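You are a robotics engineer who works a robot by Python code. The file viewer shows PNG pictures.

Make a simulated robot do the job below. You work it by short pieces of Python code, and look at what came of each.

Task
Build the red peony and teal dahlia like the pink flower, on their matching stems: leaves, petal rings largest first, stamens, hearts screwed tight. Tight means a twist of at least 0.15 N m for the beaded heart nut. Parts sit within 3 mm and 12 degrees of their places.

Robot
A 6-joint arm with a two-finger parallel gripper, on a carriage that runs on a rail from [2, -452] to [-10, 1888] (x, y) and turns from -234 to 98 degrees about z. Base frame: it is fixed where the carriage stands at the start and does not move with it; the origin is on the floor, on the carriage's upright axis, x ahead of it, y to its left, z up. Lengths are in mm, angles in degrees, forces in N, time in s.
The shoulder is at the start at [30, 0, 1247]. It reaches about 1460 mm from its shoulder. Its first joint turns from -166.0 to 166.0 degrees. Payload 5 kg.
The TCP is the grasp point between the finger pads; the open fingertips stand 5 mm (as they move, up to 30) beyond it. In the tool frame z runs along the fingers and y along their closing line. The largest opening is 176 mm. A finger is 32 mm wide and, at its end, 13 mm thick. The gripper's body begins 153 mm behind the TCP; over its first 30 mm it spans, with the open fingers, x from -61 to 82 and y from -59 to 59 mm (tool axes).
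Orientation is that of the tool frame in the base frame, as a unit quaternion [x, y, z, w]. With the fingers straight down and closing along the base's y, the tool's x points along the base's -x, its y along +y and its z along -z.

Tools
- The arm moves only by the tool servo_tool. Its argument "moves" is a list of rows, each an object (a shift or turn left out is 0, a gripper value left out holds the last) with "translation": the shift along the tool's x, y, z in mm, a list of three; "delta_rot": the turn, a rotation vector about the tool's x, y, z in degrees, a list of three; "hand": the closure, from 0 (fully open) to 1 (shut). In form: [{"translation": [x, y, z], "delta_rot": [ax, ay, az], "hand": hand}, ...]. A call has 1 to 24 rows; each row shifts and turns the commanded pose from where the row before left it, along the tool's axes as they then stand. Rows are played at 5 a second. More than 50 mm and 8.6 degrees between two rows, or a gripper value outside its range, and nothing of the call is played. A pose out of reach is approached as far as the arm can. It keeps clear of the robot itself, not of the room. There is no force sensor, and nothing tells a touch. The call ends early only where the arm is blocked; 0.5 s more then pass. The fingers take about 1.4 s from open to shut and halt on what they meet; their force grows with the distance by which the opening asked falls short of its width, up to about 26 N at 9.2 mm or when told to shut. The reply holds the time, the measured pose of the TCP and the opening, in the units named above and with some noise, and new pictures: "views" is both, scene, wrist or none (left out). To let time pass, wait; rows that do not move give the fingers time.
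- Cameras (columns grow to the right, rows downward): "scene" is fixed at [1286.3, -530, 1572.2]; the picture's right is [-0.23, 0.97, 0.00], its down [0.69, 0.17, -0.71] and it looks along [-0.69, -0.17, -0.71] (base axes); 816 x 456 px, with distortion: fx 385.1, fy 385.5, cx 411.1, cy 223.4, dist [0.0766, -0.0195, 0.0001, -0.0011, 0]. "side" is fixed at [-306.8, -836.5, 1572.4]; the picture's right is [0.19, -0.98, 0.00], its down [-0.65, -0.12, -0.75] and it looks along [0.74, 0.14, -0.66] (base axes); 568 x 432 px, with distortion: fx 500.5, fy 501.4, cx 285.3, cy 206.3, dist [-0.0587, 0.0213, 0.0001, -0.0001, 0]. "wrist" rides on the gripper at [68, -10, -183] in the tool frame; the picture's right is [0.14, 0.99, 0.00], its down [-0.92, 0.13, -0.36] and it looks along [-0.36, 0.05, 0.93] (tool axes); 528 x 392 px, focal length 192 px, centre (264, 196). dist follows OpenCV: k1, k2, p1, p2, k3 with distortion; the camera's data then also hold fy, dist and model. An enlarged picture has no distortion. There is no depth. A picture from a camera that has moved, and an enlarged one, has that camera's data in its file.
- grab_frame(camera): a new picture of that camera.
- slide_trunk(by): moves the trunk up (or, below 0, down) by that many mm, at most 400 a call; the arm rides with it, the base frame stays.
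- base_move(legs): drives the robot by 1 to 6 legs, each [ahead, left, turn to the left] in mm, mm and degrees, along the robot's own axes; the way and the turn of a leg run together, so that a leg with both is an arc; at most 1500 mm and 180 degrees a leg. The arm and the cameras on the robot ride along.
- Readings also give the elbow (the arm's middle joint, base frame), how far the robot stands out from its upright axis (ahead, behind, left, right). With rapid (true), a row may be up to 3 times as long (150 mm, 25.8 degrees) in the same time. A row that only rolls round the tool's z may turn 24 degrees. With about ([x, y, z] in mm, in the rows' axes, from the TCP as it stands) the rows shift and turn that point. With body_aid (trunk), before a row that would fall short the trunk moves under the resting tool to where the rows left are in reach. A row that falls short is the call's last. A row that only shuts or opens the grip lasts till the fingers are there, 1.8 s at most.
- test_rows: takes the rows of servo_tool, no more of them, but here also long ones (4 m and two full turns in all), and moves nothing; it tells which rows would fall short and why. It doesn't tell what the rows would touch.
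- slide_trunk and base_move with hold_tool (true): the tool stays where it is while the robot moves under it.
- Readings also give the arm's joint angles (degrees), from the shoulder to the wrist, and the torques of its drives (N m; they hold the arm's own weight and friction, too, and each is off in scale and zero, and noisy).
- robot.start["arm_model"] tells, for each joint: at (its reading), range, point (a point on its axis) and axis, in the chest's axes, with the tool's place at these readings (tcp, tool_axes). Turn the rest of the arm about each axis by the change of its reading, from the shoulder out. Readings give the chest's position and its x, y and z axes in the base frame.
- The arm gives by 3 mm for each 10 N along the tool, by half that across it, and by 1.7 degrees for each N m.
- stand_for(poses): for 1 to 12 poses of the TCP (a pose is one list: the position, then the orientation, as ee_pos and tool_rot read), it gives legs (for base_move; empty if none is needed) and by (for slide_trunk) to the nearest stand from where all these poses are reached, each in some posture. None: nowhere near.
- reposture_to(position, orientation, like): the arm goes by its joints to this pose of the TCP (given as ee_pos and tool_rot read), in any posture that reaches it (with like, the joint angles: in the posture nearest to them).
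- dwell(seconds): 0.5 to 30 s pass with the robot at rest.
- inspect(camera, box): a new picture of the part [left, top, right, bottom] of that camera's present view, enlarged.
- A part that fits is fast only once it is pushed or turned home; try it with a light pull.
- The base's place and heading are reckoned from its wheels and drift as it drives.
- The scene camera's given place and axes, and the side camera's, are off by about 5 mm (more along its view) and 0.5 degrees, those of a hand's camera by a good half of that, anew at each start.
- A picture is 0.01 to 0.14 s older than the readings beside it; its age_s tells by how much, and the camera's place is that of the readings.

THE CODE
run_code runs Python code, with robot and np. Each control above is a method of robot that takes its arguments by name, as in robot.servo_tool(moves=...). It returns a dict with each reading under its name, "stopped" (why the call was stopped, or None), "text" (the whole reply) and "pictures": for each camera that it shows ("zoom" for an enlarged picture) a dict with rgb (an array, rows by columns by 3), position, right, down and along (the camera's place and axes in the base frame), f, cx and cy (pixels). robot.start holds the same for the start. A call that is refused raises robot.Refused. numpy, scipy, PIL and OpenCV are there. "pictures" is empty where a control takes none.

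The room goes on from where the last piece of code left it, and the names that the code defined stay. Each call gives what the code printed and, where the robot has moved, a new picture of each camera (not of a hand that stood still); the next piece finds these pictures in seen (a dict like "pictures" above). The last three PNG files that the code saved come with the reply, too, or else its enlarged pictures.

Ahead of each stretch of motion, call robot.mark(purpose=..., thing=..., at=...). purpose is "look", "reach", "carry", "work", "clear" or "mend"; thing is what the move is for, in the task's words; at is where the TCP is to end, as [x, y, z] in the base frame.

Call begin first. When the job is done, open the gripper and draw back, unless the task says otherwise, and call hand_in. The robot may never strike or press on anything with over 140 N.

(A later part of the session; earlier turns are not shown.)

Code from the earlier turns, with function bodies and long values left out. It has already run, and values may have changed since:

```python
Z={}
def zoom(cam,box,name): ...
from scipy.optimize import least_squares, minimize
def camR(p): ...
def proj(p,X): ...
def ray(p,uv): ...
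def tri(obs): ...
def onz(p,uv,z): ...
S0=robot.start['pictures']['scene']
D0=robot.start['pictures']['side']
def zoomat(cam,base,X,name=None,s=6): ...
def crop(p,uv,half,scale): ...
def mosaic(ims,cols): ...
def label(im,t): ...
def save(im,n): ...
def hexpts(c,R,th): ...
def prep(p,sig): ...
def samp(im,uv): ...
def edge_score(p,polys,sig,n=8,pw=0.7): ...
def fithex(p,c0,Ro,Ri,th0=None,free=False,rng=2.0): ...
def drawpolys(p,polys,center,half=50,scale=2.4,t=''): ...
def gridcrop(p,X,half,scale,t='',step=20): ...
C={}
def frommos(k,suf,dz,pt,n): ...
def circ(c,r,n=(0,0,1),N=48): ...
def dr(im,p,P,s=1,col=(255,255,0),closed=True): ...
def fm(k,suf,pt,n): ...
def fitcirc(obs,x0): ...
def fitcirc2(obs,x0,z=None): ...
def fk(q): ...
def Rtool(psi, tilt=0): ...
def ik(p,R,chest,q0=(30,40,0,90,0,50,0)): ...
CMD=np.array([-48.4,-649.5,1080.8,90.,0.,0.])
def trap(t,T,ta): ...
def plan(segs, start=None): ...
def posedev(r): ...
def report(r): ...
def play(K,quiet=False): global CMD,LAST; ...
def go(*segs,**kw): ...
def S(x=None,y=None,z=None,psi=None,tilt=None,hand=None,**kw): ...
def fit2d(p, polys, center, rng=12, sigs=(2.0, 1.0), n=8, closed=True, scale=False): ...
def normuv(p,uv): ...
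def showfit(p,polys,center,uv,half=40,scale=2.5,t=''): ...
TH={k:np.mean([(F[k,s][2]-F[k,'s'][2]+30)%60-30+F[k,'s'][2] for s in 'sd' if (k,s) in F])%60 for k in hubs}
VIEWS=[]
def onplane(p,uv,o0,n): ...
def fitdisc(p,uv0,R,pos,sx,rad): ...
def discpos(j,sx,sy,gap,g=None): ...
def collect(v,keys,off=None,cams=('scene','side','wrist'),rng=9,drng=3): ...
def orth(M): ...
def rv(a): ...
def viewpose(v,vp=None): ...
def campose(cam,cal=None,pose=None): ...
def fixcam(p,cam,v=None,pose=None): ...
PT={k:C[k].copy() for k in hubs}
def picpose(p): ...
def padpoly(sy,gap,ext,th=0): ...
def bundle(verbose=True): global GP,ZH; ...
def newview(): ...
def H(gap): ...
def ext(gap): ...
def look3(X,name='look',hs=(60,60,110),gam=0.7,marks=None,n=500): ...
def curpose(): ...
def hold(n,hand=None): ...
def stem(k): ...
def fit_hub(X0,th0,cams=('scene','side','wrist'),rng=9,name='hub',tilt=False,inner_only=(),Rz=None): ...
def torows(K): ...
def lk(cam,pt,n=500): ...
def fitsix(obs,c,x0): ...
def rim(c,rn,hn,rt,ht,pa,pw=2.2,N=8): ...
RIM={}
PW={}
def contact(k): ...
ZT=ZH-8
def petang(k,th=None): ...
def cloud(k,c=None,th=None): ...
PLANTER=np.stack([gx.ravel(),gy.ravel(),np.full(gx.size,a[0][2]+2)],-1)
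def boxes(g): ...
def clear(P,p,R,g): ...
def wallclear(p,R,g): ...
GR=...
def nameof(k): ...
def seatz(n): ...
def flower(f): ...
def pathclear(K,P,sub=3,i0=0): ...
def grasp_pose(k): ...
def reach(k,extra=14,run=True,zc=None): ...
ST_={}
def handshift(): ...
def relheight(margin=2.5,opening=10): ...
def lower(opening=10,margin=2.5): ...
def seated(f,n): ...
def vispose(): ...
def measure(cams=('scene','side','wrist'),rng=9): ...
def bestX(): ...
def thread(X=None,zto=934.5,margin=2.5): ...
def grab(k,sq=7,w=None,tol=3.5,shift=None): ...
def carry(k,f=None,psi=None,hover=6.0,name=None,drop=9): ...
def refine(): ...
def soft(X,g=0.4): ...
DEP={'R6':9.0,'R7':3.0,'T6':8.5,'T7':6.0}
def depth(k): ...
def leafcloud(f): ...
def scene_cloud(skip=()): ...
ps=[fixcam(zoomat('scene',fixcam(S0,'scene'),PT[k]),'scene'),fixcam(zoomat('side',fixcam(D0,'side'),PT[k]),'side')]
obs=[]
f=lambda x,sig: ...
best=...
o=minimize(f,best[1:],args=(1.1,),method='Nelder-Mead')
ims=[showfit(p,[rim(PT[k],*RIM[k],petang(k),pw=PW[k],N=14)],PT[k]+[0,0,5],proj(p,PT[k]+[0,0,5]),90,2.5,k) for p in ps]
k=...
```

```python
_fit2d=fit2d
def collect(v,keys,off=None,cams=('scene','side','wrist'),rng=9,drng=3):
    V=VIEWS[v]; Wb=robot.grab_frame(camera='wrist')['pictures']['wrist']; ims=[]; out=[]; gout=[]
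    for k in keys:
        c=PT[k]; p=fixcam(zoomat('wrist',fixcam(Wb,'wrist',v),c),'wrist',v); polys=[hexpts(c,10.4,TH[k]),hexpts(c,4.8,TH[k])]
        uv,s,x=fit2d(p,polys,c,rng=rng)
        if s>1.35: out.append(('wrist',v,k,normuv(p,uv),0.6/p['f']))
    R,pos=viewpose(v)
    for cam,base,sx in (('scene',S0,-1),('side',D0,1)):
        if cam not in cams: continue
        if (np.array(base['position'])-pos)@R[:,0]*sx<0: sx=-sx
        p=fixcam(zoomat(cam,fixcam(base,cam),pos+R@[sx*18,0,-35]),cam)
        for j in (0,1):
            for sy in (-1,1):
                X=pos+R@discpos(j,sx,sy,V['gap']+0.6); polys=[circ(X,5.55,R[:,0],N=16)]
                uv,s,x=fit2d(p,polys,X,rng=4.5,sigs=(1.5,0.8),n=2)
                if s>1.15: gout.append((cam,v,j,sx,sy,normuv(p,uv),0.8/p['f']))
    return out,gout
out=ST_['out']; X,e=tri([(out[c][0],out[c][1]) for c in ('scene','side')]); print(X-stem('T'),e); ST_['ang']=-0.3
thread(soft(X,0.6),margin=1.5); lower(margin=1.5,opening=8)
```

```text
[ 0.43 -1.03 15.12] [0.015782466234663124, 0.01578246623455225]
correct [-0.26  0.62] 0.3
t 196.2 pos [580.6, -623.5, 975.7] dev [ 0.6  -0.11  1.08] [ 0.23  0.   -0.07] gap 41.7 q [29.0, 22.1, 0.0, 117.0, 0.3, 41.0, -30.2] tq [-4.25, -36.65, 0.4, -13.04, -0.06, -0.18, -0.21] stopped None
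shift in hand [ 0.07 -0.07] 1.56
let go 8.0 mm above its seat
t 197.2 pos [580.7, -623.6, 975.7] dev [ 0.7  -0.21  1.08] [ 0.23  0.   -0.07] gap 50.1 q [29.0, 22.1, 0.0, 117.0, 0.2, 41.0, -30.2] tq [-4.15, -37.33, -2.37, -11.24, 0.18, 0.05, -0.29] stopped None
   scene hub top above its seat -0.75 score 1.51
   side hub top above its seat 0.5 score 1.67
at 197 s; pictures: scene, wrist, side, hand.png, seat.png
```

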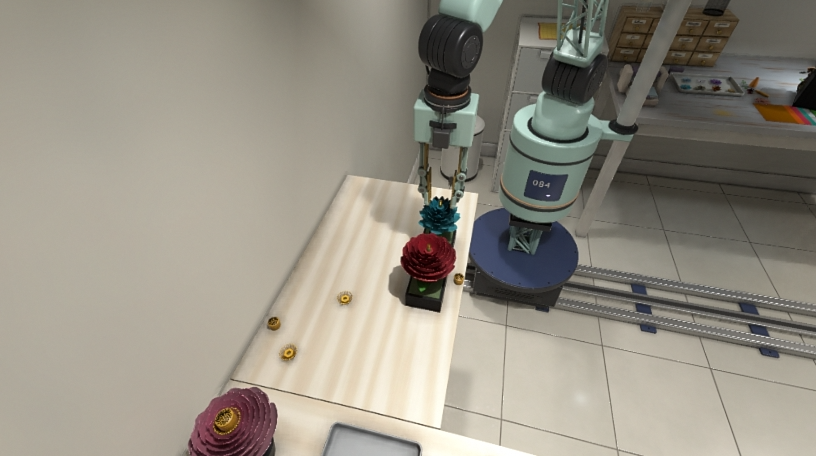

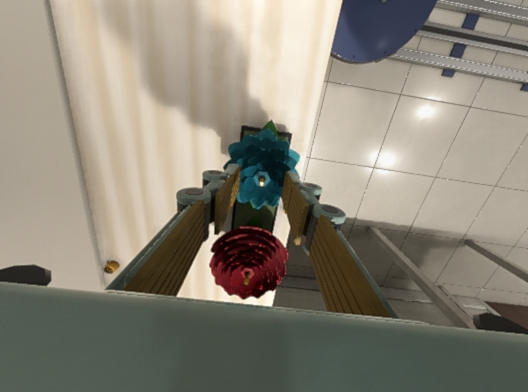

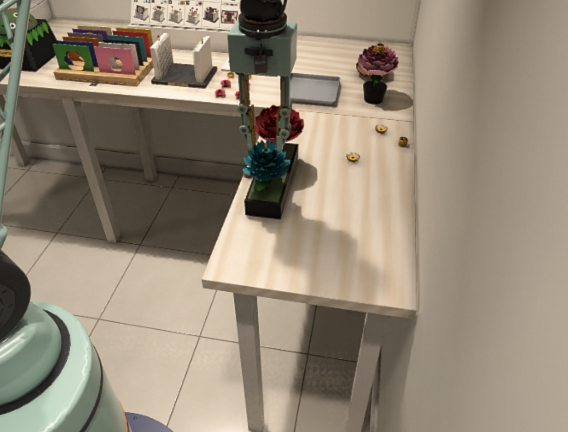

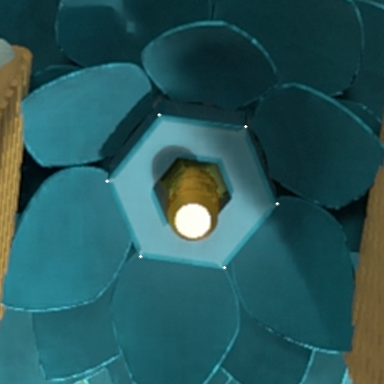

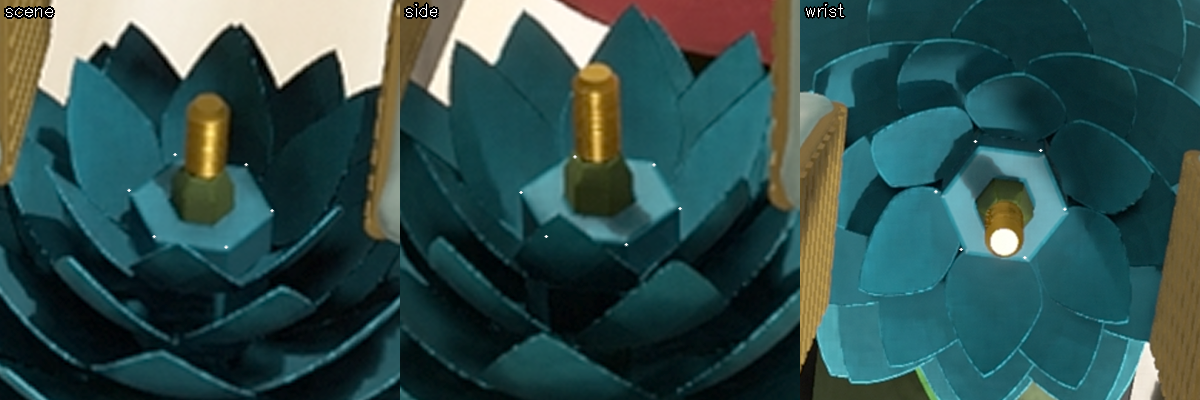

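```python
_contact=contact; _petang=petang; _nameof=nameof
def contact(k): return (38.0,5.2,0) if k[0]=='S' else _contact(k)
def petang(k,th=None): return ((TH[k] if th is None else th)+30) if k[0]=='S' else _petang(k,th)
def nameof(k): return {'S1':'stamens for the red peony','S2':'stamens for the teal dahlia'}.get(k) or _nameof(k)
RIM['S1']=RIM['S2']=(19,5,19,5); DEP['S1']=DEP['S2']=0.0
GR['S1']=(77,91,0); GR['S2']=(74,91,0)
reach('S1')
```

```text
reach S1 [ 796.18 -809.23  816.78] 76.9 ov 0.9 clear others (15.5, 3.0, 13, np.float64(80.8)) own (6.8, 12.3, 13, np.float64(80.8))
t 200.3 pos [796.5, -809.0, 815.2] dev [ 0.32  0.23 -1.58] [-0.03 -0.23  0.01] gap 52.1 q [32.6, 50.2, 0.0, 81.9, 0.2, 47.8, -19.7] tq [-3.22, -63.09, -1.12, -15.49, 0.36, 0.07, -0.18] stopped None
hub in tool [ 0.37 -0.31 28.01] planned [ 0.    0.   29.59]
at 200 s; pictures: scene, wrist, side, look.png
```

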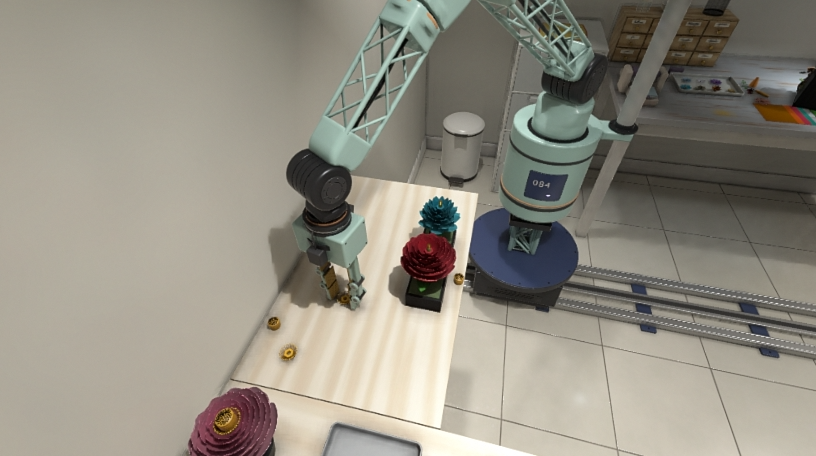

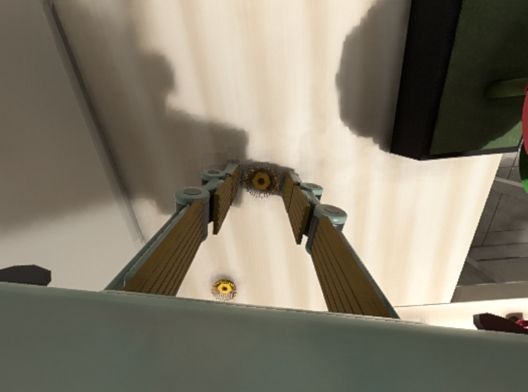

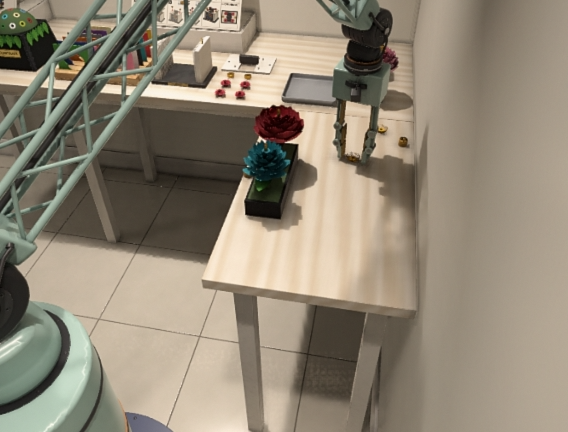

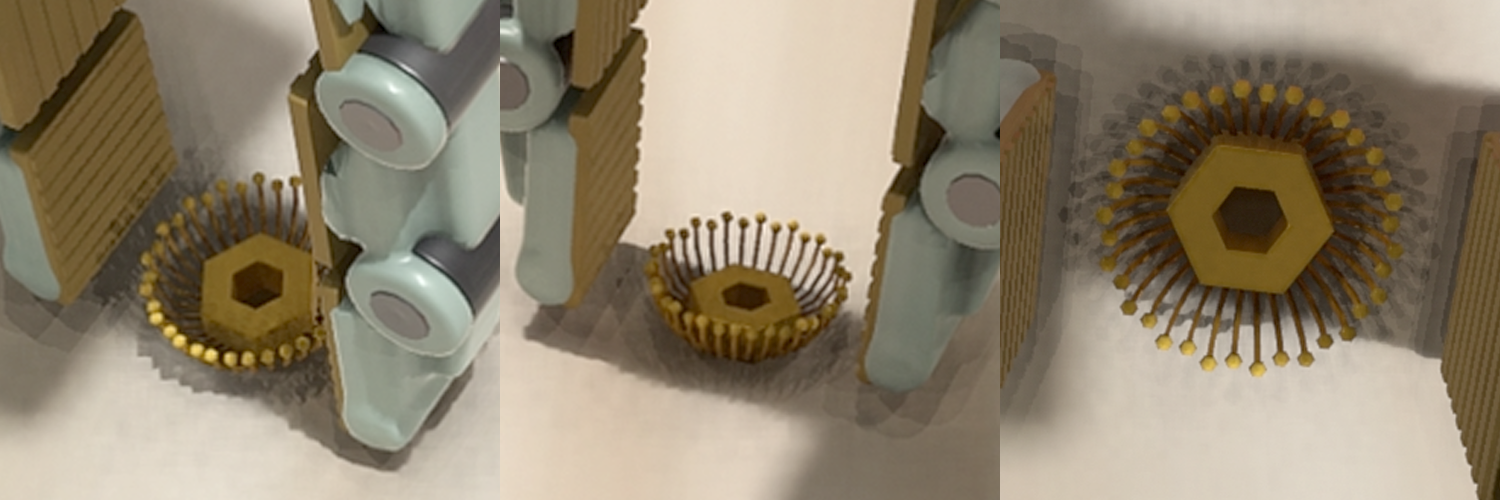

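```python
vispose(); R,pos=curpose(); ht=R.T@(PT['S1']-pos); print(ht, 'fingertips above hub top',ht[2]-ext(38))
grab('S1',sq=6,tol=7); look3(PT['S1']+[0,0,3],hs=(90,90,150))
```

```text
visual pose - reading [ 0.54  0.09  0.58  0.05  0.11 -0.  ] inliers 7 of 8
[ 0.82 -0.54 28.58] fingertips above hub top -1.0071432030904965
t 201.6 pos [796.7, -809.0, 815.3] dev [ 0.52  0.23 -1.48] [-0.03 -0.23  0.01] gap 36.4 q [32.6, 50.2, 0.0, 81.8, 0.2, 47.8, -19.6] tq [-3.38, -61.49, 0.24, -13.26, 0.12, 0.12, 0.11] stopped None
expected width 38.0 got 36.4
at 202 s; pictures: scene, wrist, side, look.png
```

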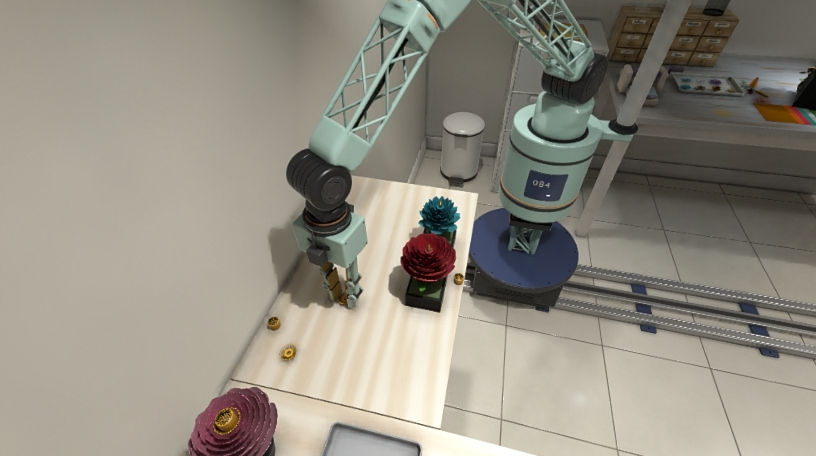

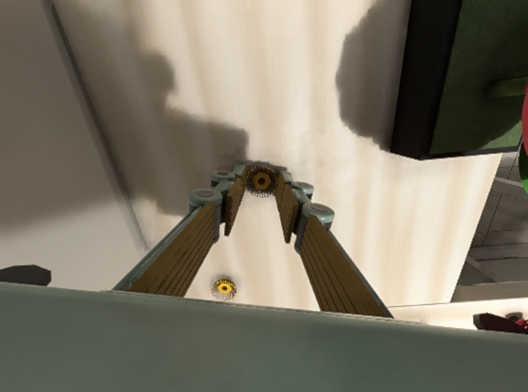

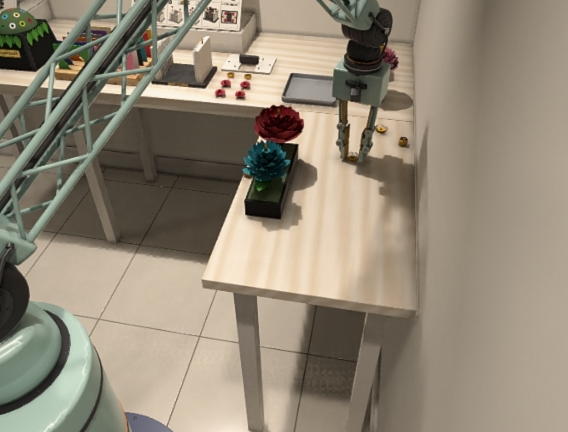

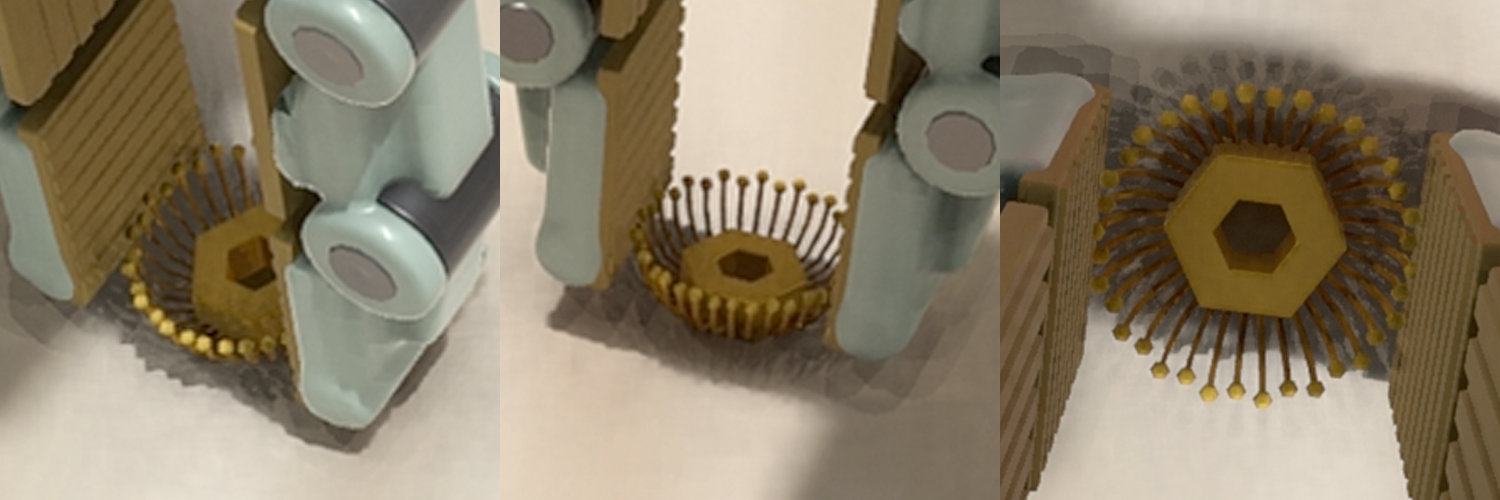

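```python
X=carry('S1',f='R')
```

```text
carry S1 ov 1.0 part clear 13.0 hand clear (21.0, 13.0, 13, np.float64(80.8))
t 204.6 pos [727.0, -624.4, 995.6] dev [ 0.76 -1.39 -0.26] [ 0.   -0.11 -0.07] gap 36.4 q [23.6, 30.0, 0.0, 98.9, 0.1, 51.0, -24.7] tq [-3.43, -46.91, -0.05, -14.29, 0.08, 0.21, -0.5] stopped None
visual pose - reading [ 0.37  1.2  -0.05  0.02 -0.02  0.04] inliers 8 of 8
   scene xy at z0 [ 725.19 -623.14] ang 32.1 scale 1.007 [] score 2.14
   side xy at z0 [ 727.56 -623.02] ang 29.9 scale 1.0 [] score 1.8
   wrist xy at z0 [ 726.56 -623.16] ang 32.5 scale 1.008 [ 1.93 -2.1 ] score 1.66
  hub [ 726.21 -623.08  967.06] res [0.12 0.12] in tool [ 1.22  0.13 28.5 ]
['scene', 'side', 'wrist'] [0.21 0.17 0.12] offset to stem [-0.08 -0.16 14.6 ] angle 1.5
at 205 s; pictures: scene, wrist, side, hub.png
```

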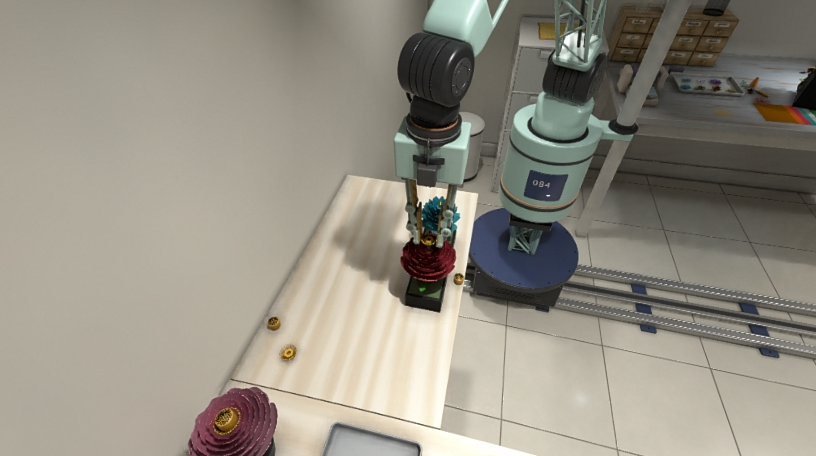

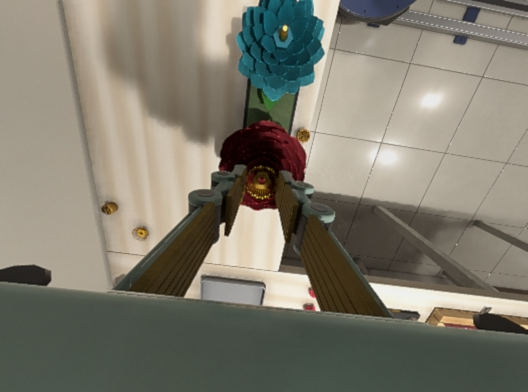

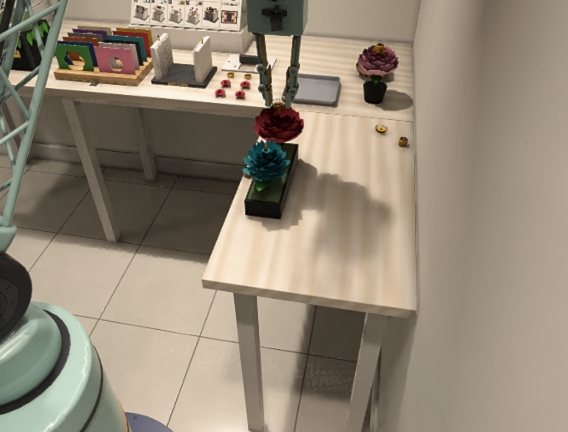

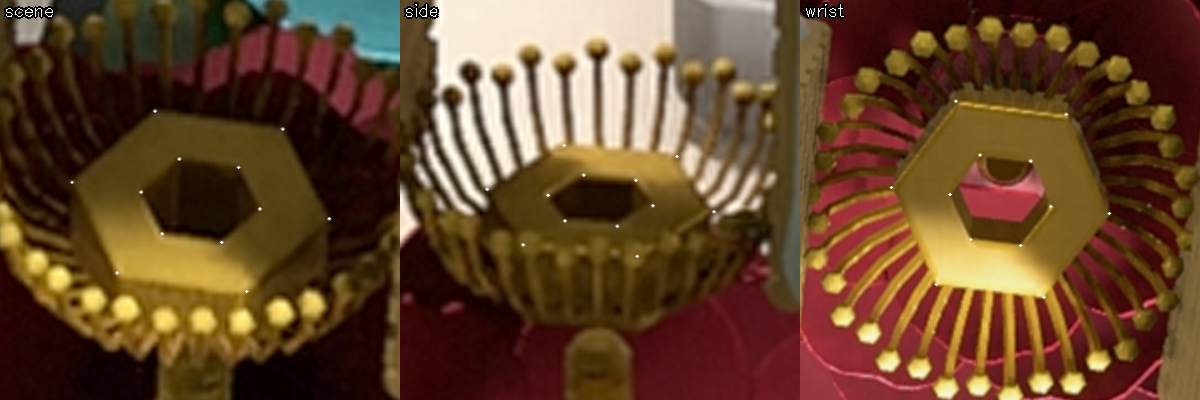

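```python
ST_['ang']=1.2; ST_['ht']=np.array([1.2,0,28.5]); thread(soft(X,0.4),margin=1.0); lower(margin=1.0,opening=7)
```

```text
correct [0.03 0.06] -1.2
t 206.2 pos [727.4, -624.4, 976.5] dev [ 1.12 -1.46 -0.  ] [-0.   -0.11  0.1 ] gap 36.4 q [23.6, 30.9, 0.0, 99.9, 0.1, 49.0, -23.7] tq [-3.95, -46.73, -0.09, -12.65, 0.14, 0.1, -0.04] stopped None
shift in hand [ 0.01 -0.01] 1.67
let go 6.5 mm above its seat
t 207.2 pos [727.3, -624.4, 976.5] dev [ 1.02 -1.46 -0.  ] [-0.   -0.11  0.1 ] gap 43.4 q [23.6, 30.9, 0.0, 99.9, 0.1, 49.0, -23.7] tq [-5.03, -48.94, -1.5, -13.88, 0.34, 0.08, -0.28] stopped None
   scene hub top above its seat -1.0 score 1.84
   side hub top above its seat 0.0 score 1.34
at 207 s; pictures: scene, wrist, side, hand.png, seat.png
```

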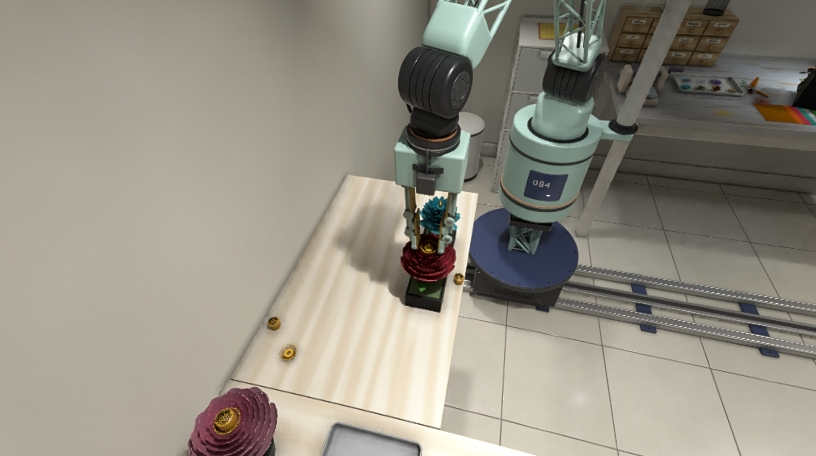

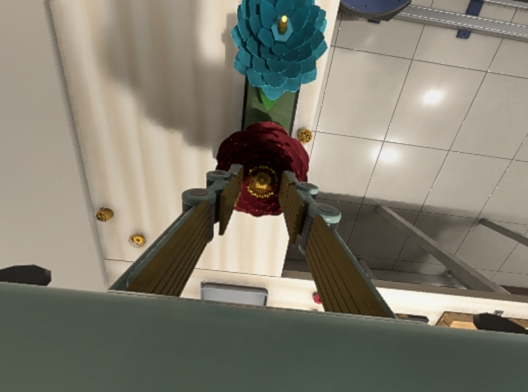

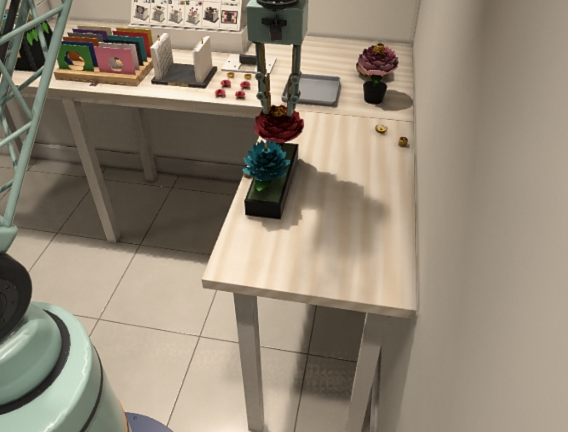

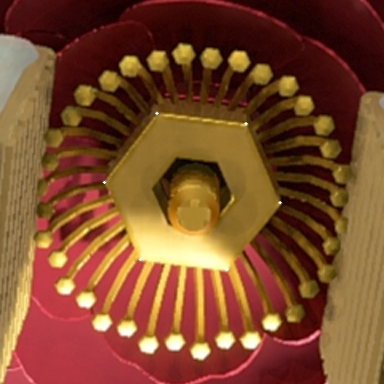

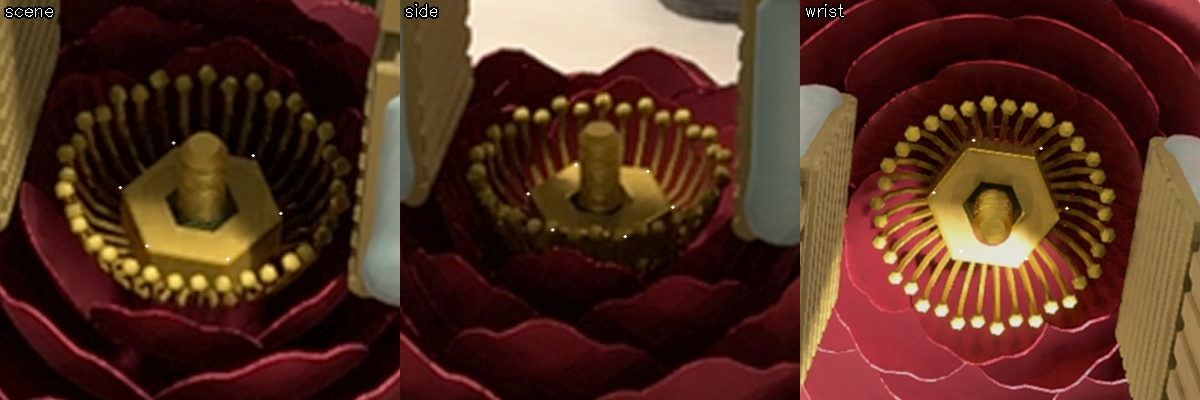

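```python
CMD[:2]+=[0.6,-0.4]; DEP['S2']=0.8
K=reach('S2',run=False); t=robot.test_rows(moves=torows(K)); print(t['text'])
assert t['text'].startswith('every'); reach('S2')
```

```text
reach S2 [ 951.45 -877.08  817.56] 73.7 ov 0.9 clear others (16.8, 3.0, 15, np.float64(12.9)) own (6.8, 14.3, 15, np.float64(12.9))
every row is in reach
reach S2 [ 951.45 -877.08  817.56] 73.7 ov 0.9 clear others (16.8, 3.0, 15, np.float64(12.9)) own (6.8, 14.3, 15, np.float64(12.9))
t 210.7 pos [953.0, -877.2, 816.8] dev [ 1.55 -0.12 -0.76] [ 0.11 -0.02  0.1 ] gap 52.0 q [31.2, 67.2, 0.0, 41.8, 0.1, 70.9, -14.9] tq [-2.34, -74.53, -0.4, -17.88, 0.26, 0.08, -0.34] stopped None
hub in tool [ 1.51 -0.37 29.63] planned [ 0.    0.   30.39]
at 211 s; pictures: scene, wrist, side, look.png
```

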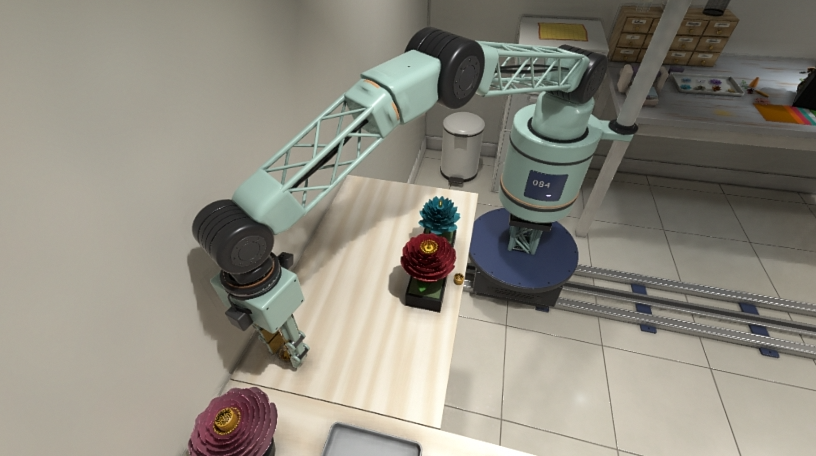

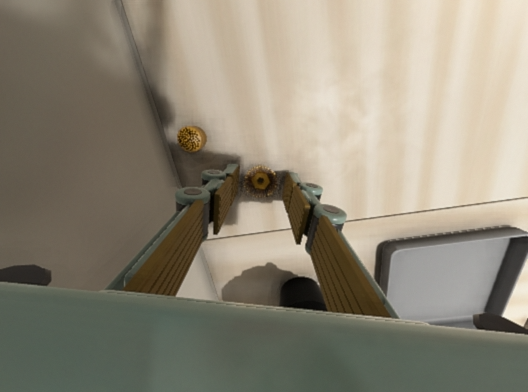

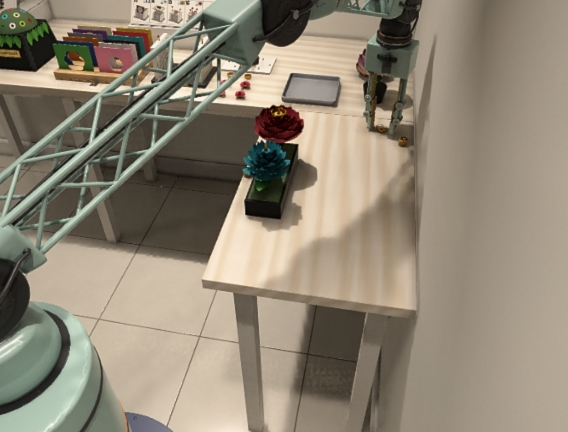

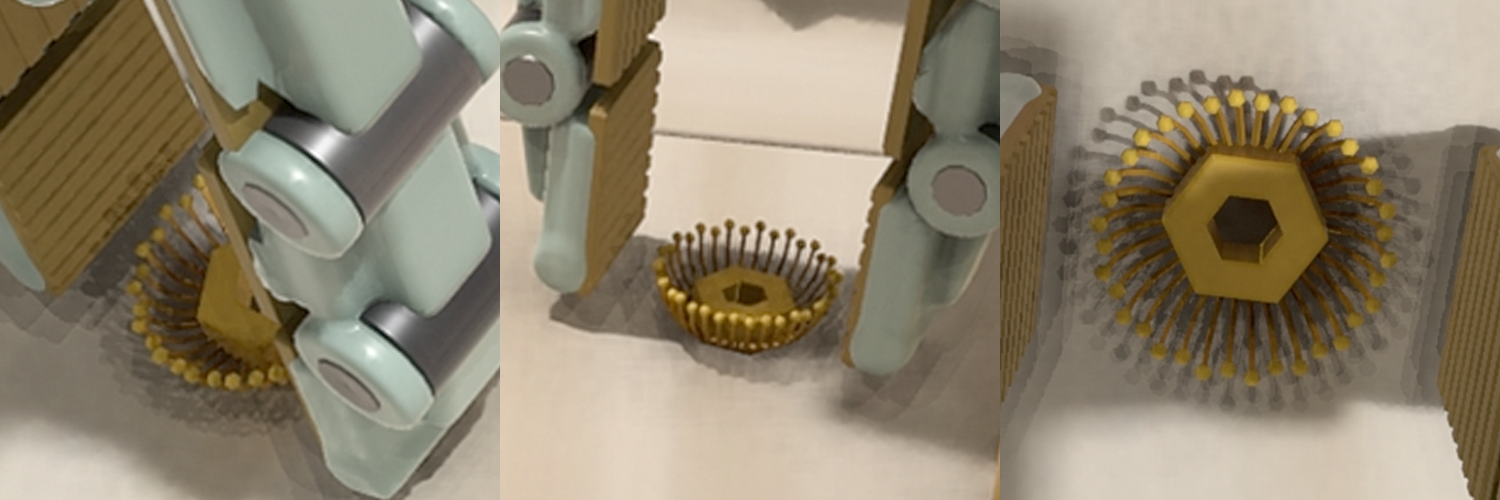

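```python
vispose(); R,pos=curpose(); ht=R.T@(PT['S2']-pos); print(ht, 'fingertips above hub top',ht[2]-ext(38))
Wb=fixcam(robot.grab_frame(camera='wrist')['pictures']['wrist'],'wrist',pose=(R,pos))
pH=fixcam(zoomat('wrist',Wb,C['H2']),'wrist',pose=(R,pos)); Z['H2_w']=pH
imH=showfit(pH,[circ(C['H2'],12.5,N=24),circ(C['H2']-[0,0,18],12.5,N=24)],C['H2'],proj(pH,C['H2']),half=130,scale=2)
_play=play
def play(K,quiet=False):
    if len(K)>6:
        t=robot.test_rows(moves=torows(K)[:24])['text']
        if not t.startswith('every'): print(t); raise RuntimeError('out of reach')
    return _play(K,quiet)
grab('S2',sq=6,tol=3); X=carry('S2',f='T'); save(imH,'H2w')
```

```text
visual pose - reading [-0.27  0.85 -0.29  0.02 -0.02 -0.04] inliers 8 of 9
[ 1.02 -1.13 29.34] fingertips above hub top -0.25386561546531894
t 212.0 pos [953.0, -877.2, 816.6] dev [ 1.55 -0.12 -0.96] [ 0.11 -0.02  0.1 ] gap 36.4 q [31.2, 67.1, 0.0, 41.9, 0.1, 70.8, -14.9] tq [-5.55, -73.05, -0.58, -17.84, 0.25, 0.17, -0.08] stopped None
expected width 38.0 got 36.4
carry S2 ov 1.0 part clear 13.0 hand clear (20.6, 20.0, 20, np.float64(12.9))
t 216.4 pos [580.4, -624.3, 996.4] dev [ 0.14 -0.29 -0.26] [-0.12  0.11 -0.3 ] gap 36.4 q [28.9, 20.7, 0.0, 116.0, -0.1, 43.2, -29.9] tq [-3.74, -34.96, -0.81, -13.26, 0.11, -0.02, -0.16] stopped None
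visual pose - reading [ 0.5   0.21  0.02 -0.02 -0.01  0.04] inliers 8 of 8
   scene xy at z0 [ 578.34 -624.29] ang 32.2 scale 1.003 [] score 2.45
   side xy at z0 [ 582.07 -623.64] ang 32.5 scale 1.007 [] score 2.54
   wrist xy at z0 [ 580.24 -624.03] ang 32.0 scale 1.01 [-1.04 -1.82] score 2.12
  hub [ 579.85 -624.08  967.33] res [0. 0.] in tool [ 0.99  0.09 29.1 ]
['scene', 'side', 'wrist'] [0.05 0.09 0.08] offset to stem [-0.36 -0.09 15.14] angle 1.0
at 216 s; pictures: scene, wrist, side, hub.png, H2w.png
```

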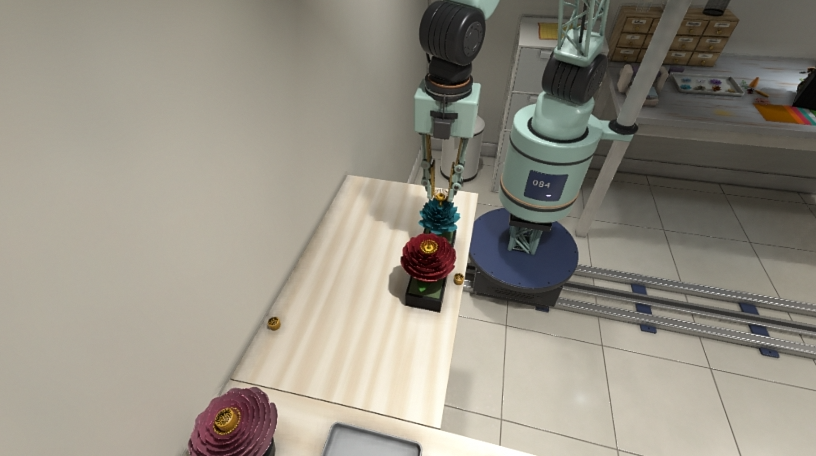

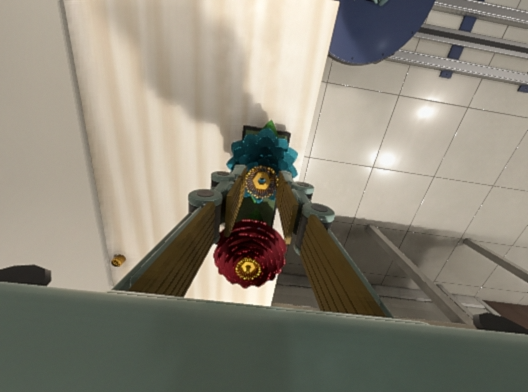

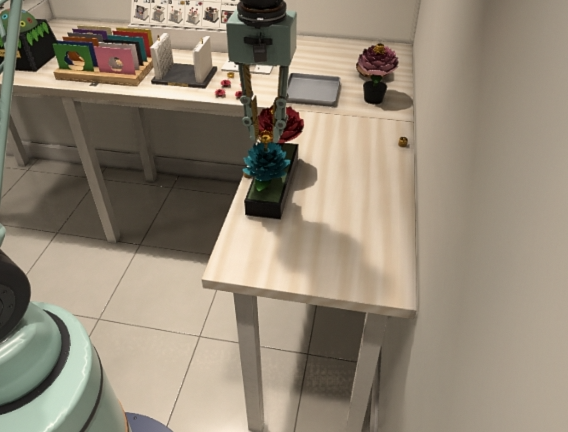

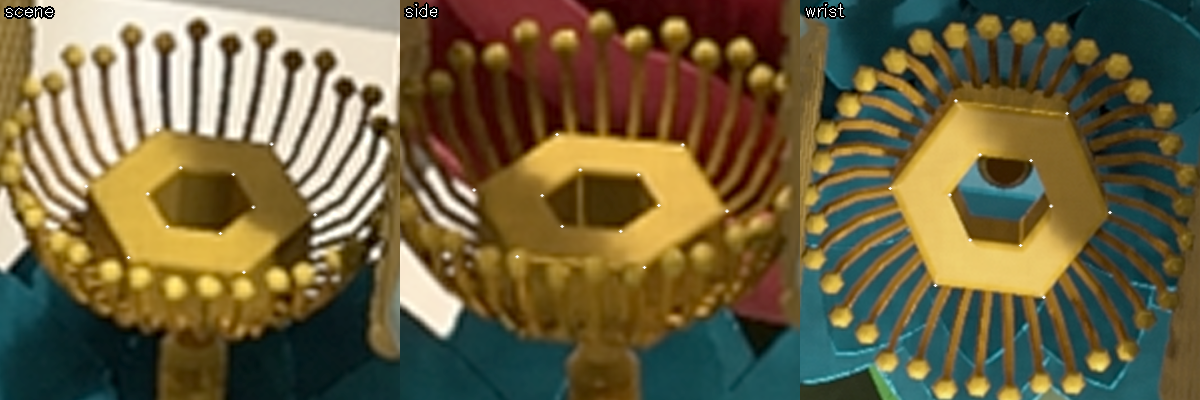

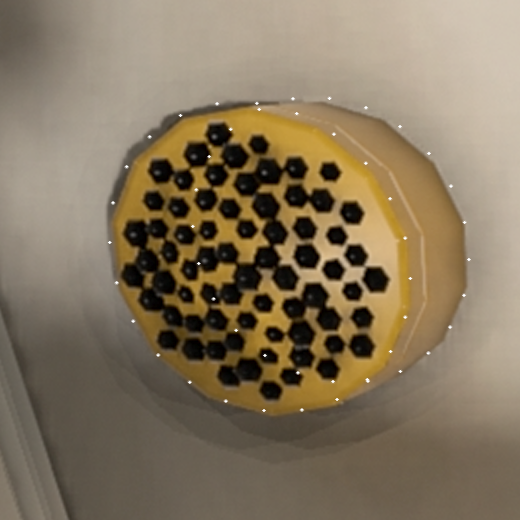

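```python
ST_['ang']=1.1; ST_['ht']=np.array([1.0,0,29.1]); thread(soft(X,0.4),margin=1.0); lower(margin=1.0,opening=7)
```

```text
correct [0.14 0.03] -1.1
t 218.0 pos [581.3, -624.9, 976.1] dev [ 0.9  -0.92 -1.16] [-0.   -0.23 -0.11] gap 36.4 q [29.0, 21.9, 0.0, 117.0, 0.0, 41.0, -28.9] tq [-3.59, -36.57, -1.63, -12.41, 0.25, 0.02, -0.17] stopped None
shift in hand [-0.02 -0.  ] 1.95
let go 7.0 mm above its seat
t 218.7 pos [581.1, -625.2, 975.9] dev [ 0.7  -1.22 -1.36] [-0.   -0.23 -0.11] gap 43.5 q [29.0, 21.9, 0.0, 117.0, 0.0, 41.0, -29.0] tq [-4.41, -36.37, -0.12, -11.9, 0.07, 0.1, -0.14] stopped None
   scene hub top above its seat -0.75 score 2.0
   side hub top above its seat 0.25 score 1.99
at 219 s; pictures: scene, wrist, side, hand.png, seat.png
```

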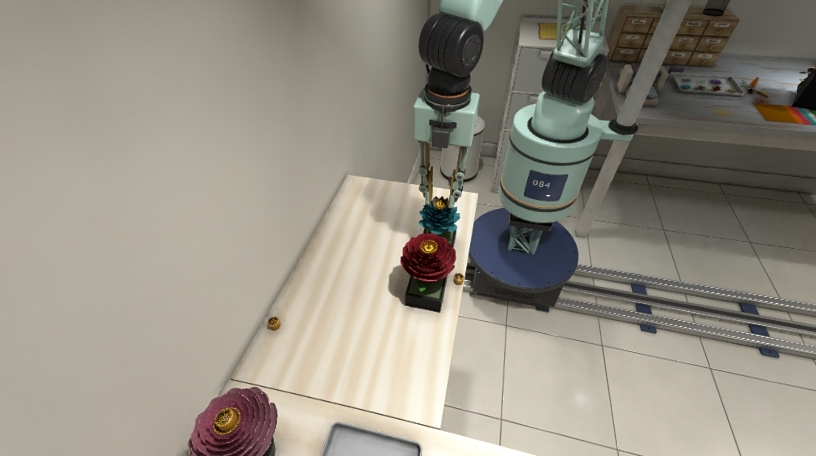

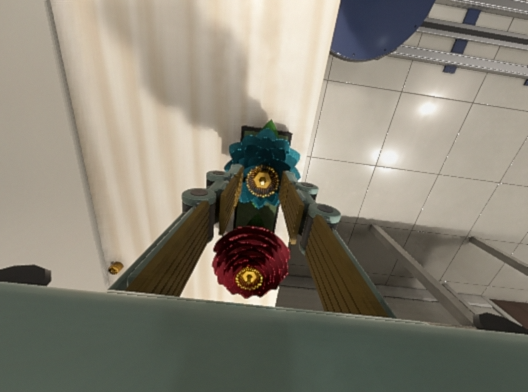

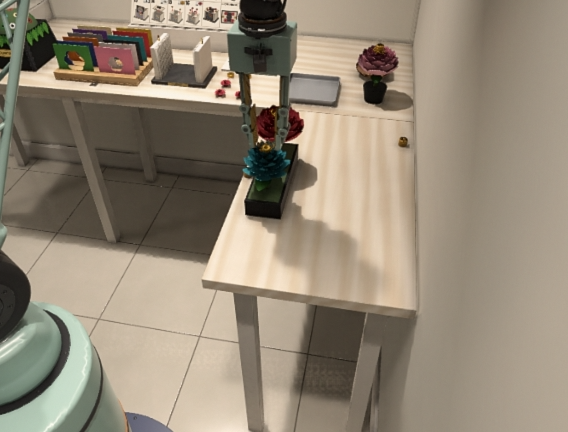

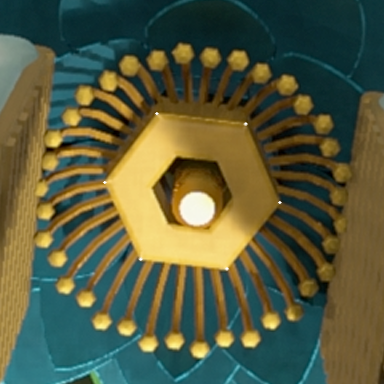

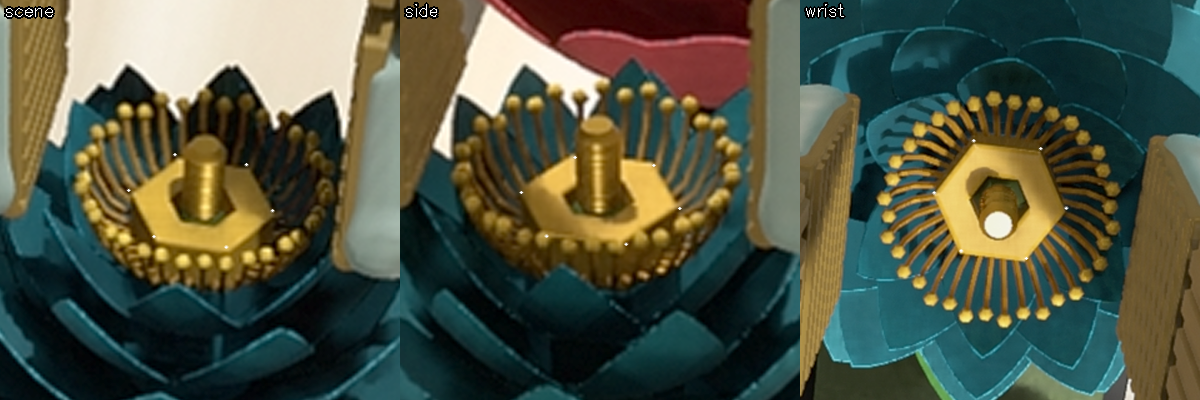

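```python
def fitnut(ps,c0,rng=3):
    # top rim (r 12.3) and seam ring, over several views
    c0=np.array(c0,float)
    def sc(c,sig): return sum(edge_score(p,[circ(c,12.35,N=16)],sig,n=3) for p in ps)
    g=np.arange(-rng,rng+.1,1.); best=max((sc(c0+[a,b,z],1.6),a,b,z) for a in g for b in g for z in (-2,-1,0,1,2)); x=c0+best[1:]
    for sig in (1.4,0.9): x=minimize(lambda c:-sc(c,sig),x,method='Nelder-Mead',options=dict(initial_simplex=np.vstack([x,x+.4*np.eye(3)]),xatol=.02)).x
    return x
def nutims(ps,c,hs=None,extra=()):
    ims=[]
    for p in ps:
        h=25*p['f']/np.linalg.norm(c-p['position'])
        ims.append(showfit(p,[circ(c,12.4,N=16),circ(c-[0,0,18],12.5,N=16)]+list(extra),c-[0,0,6],proj(p,c-[0,0,6]),half=h,scale=200/h))
    return ims
def views(X,cams=('scene','side','wrist')):
    R,pos=curpose(); Wb=robot.grab_frame(camera='wrist')['pictures']['wrist']
    return [fixcam(zoomat(cam,fixcam(base,cam,pose=(R,pos)),X),cam,pose=(R,pos)) for cam,base in (('scene',S0),('side',D0),('wrist',Wb)) if cam in cams]
ims=[]
for k in ('H1','H2'):
    ps=views(C[k],('scene','side'))+([Z['H2_w']] if k=='H2' else []); x=fitnut(ps,C[k],2); print(k,x,x[2]-ZT); C[k]=x; ims+=nutims(ps,x)
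# the model's heart and stamens
pm=[fixcam(Z['model_scene'],'scene'),fixcam(Z['model_side'],'side')]
c0=tri([(pm[0],(322,222)),(pm[1],(298,66))])[0]; xm=fitnut(pm,c0,3); print('model heart',xm); ims+=nutims(pm[:1],xm,extra=[circ(xm-[0,0,12.8],17.9,N=36)])
save(mosaic(ims,3),'nuts')
_boxes=boxes
def boxes(g):
    e=ext(g); B=list(_boxes(g))
    for s in (-1,1):
        for a_,b_ in ((0,.33),(.33,.66),(.66,1)):
            yi=[g/2+8+(30-g/2-8)*t for t in (a_,b_)]; yo=[g/2+28+(56-g/2-28)*t for t in (a_,b_)]
            ys=sorted([s*min(yi),s*max(yo)]); B.append(([-16,ys[0],e-107+(-153-e+107)*b_],[16,ys[1],e-107+(-153-e+107)*a_]))
    return np.array(B,float)
gx,gz=np.meshgrid(np.arange(528,780,3.),np.arange(780,826,3.)); SIDE=np.stack([gx.ravel(),-582.7+(gx.ravel()-528)*0.008,gz.ravel()],-1); PLANTER=np.vstack([PLANTER,SIDE])
def nutpose(k,psi,tilt,off,grip=9):
    R=Rtool(psi,tilt); tip=C[k]-[0,0,grip]+Rtool(psi)[:,0]*off
    return tip-R[:,2]*ext(25),R
for k in ('H1',):
    P=scene_cloud(skip=(k,))
    for tilt,off in [(0,0),(0,4),(0,8),(4,0),(4,4),(8,0),(8,4)]:
        print(tilt,off,[ (psi,round(min(clear(P,*nutpose(k,psi,tilt,off),g) for g in (25,35)),1)) for psi in (-5,5,10,15,20,25,30,35)])
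for tilt,off in [(8,4),(10,0),(10,4),(12,0),(12,4)]:
    print(tilt,off,[(psi,round(wallclear(*nutpose('H2',psi,tilt,off),37),1)) for psi in (-10,0,10,20)])
```

```text
H1 [ 677.37 -552.18  796.28] 17.11345502410279
H2 [ 895.4  -940.    797.33] 18.15892489250257
model heart [1134.46 -844.73  960.52]
0 0 [(-5, -8.6), (5, -2.6), (10, -0.0), (15, 0.7), (20, -2.3), (25, -4.3), (30, -5.3), (35, -5.3)]
0 4 [(-5, -4.6), (5, 1.4), (10, 4.0), (15, 4.1), (20, 0.7), (25, -1.9), (30, -3.7), (35, -4.9)]
0 8 [(-5, -0.6), (5, 5.4), (10, 8.0), (15, 8.0), (20, 4.5), (25, 1.0), (30, -1.1), (35, -3.0)]
4 0 [(-5, -0.4), (5, 5.8), (10, 6.4), (15, 2.6), (20, -0.3), (25, -2.3), (30, -3.6), (35, -4.6)]
4 4 [(-5, 3.6), (5, 9.8), (10, 10.2), (15, 6.4), (20, 3.1), (25, 0.3), (30, -2.0), (35, -3.4)]
8 0 [(-5, 6.8), (5, 11.0), (10, 8.6), (15, 5.0), (20, 1.8), (25, -1.0), (30, -2.6), (35, -3.7)]
8 4 [(-5, 10.5), (5, 15.0), (10, 12.6), (15, 8.9), (20, 5.3), (25, 1.9), (30, -0.9), (35, -2.6)]
8 4 [(-10, np.float64(-5.9)), (0, np.float64(3.9)), (10, np.float64(-5.9)), (20, np.float64(-14.4))]
10 0 [(-10, np.float64(-3.3)), (0, np.float64(6.5)), (10, np.float64(-3.3)), (20, np.float64(-12.0))]
10 4 [(-10, np.float64(0.6)), (0, np.float64(10.5)), (10, np.float64(0.6)), (20, np.float64(-8.2))]
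12 0 [(-10, np.float64(3.2)), (0, np.float64(13.1)), (10, np.float64(3.2)), (20, np.float64(-5.7))]
12 4 [(-10, np.float64(7.2)), (0, np.float64(17.1)), (10, np.float64(7.2)), (20, np.float64(-2.0))]
at 219 s; pictures: nuts.png
```

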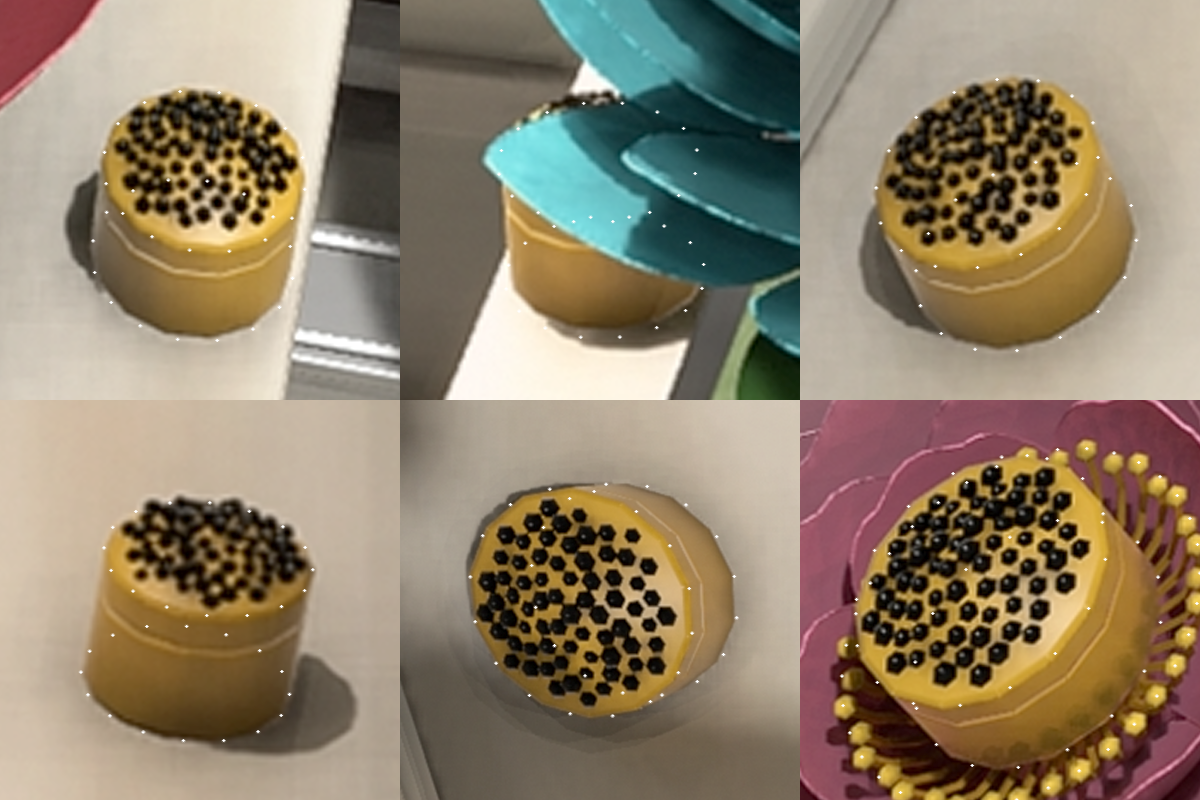

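```python
C['H1']=np.array([678.1,-552.25,797.1]); C['H2']=np.array([895.4,-940.0,797.2]); NH=17.8
P=scene_cloud(skip=('H1',)); own=cloud('H1')
p,R=nutpose('H1',12,0,8.5,grip=9.5); xh=R[:,0]
for ov in (0.9,0.7,0.6,0.5,0.4):
    q=p+xh*12
    K=plan([S(z=992),S(q[0],q[1],psi=12,hand=H(37),ov=0.25),S(z=p[2],ov=ov,v=170),S(p[0],p[1],ov=0.75,v=25)])
    print(ov,pathclear(K,P,i0=2),pathclear(K,own))
    if pathclear(K,P,i0=2)[0]>7: break
print(K)
```

```text
0.9 (9.3, 16.0, 16, np.float64(271.6)) (6.1, 15.7, 16, np.float64(266.0))
[[ 580.4  -623.98  977.26   90.      0.      0.75]
 [ 581.18 -623.21  987.12   89.35    0.      0.75]
 [ 586.08 -618.4   992.     85.26    0.      0.75]
 [ 594.8  -609.83  992.     77.98    0.      0.76]
 [ 603.98 -600.81  992.     70.32    0.      0.76]
 [ 613.16 -591.8   992.     62.65    0.      0.76]
 [ 622.34 -582.78  992.     54.99    0.      0.77]
 [ 631.52 -573.76  992.     47.33    0.      0.77]
 [ 640.7  -564.75  992.     39.66    0.      0.77]
 [ 649.88 -555.73  984.55   32.      0.      0.78]
 [ 659.06 -546.71  960.72   24.34    0.      0.78]
 [ 667.86 -538.06  927.37   16.99    0.      0.78]
 [ 673.01 -533.34  893.96   12.74    0.      0.79]
 [ 674.39 -534.78  860.56   12.      0.      0.79]
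 [ 675.33 -539.22  831.15   12.      0.      0.79]
 [ 676.08 -542.76  817.39   12.      0.      0.79]
 [ 676.33 -543.94  816.45   12.      0.      0.79]]
at 219 s; pictures: none, as the robot has not moved
```

```python
robot.mark(purpose='reach',thing='heart for the red peony',at=[float(v) for v in p])
r=play(K); vispose(); R,pos=curpose(); ht=R.T@(C['H1']-pos); print('nut rim in tool',ht,'grip depth',ext(25)-ht[2])
look3(C['H1']-[0,0,5],hs=(90,90,150))
```

```text
t 222.3 pos [678.2, -542.7, 817.6] dev [1.87 1.24 1.15] [ 0.18 -0.14 -0.23] gap 37.5 q [19.1, 36.5, 0.0, 115.6, 0.4, 27.7, 58.7] tq [-6.23, -49.26, -0.1, -9.01, 0.18, 0.06, -0.37] stopped None
visual pose - reading [ 1.6   0.56  1.26 -0.06  0.07  1.11] inliers 3 of 6
nut rim in tool [-9.52 -3.94 21.73] grip depth 7.115249487741586
at 222 s; pictures: scene, wrist, side, look.png
```

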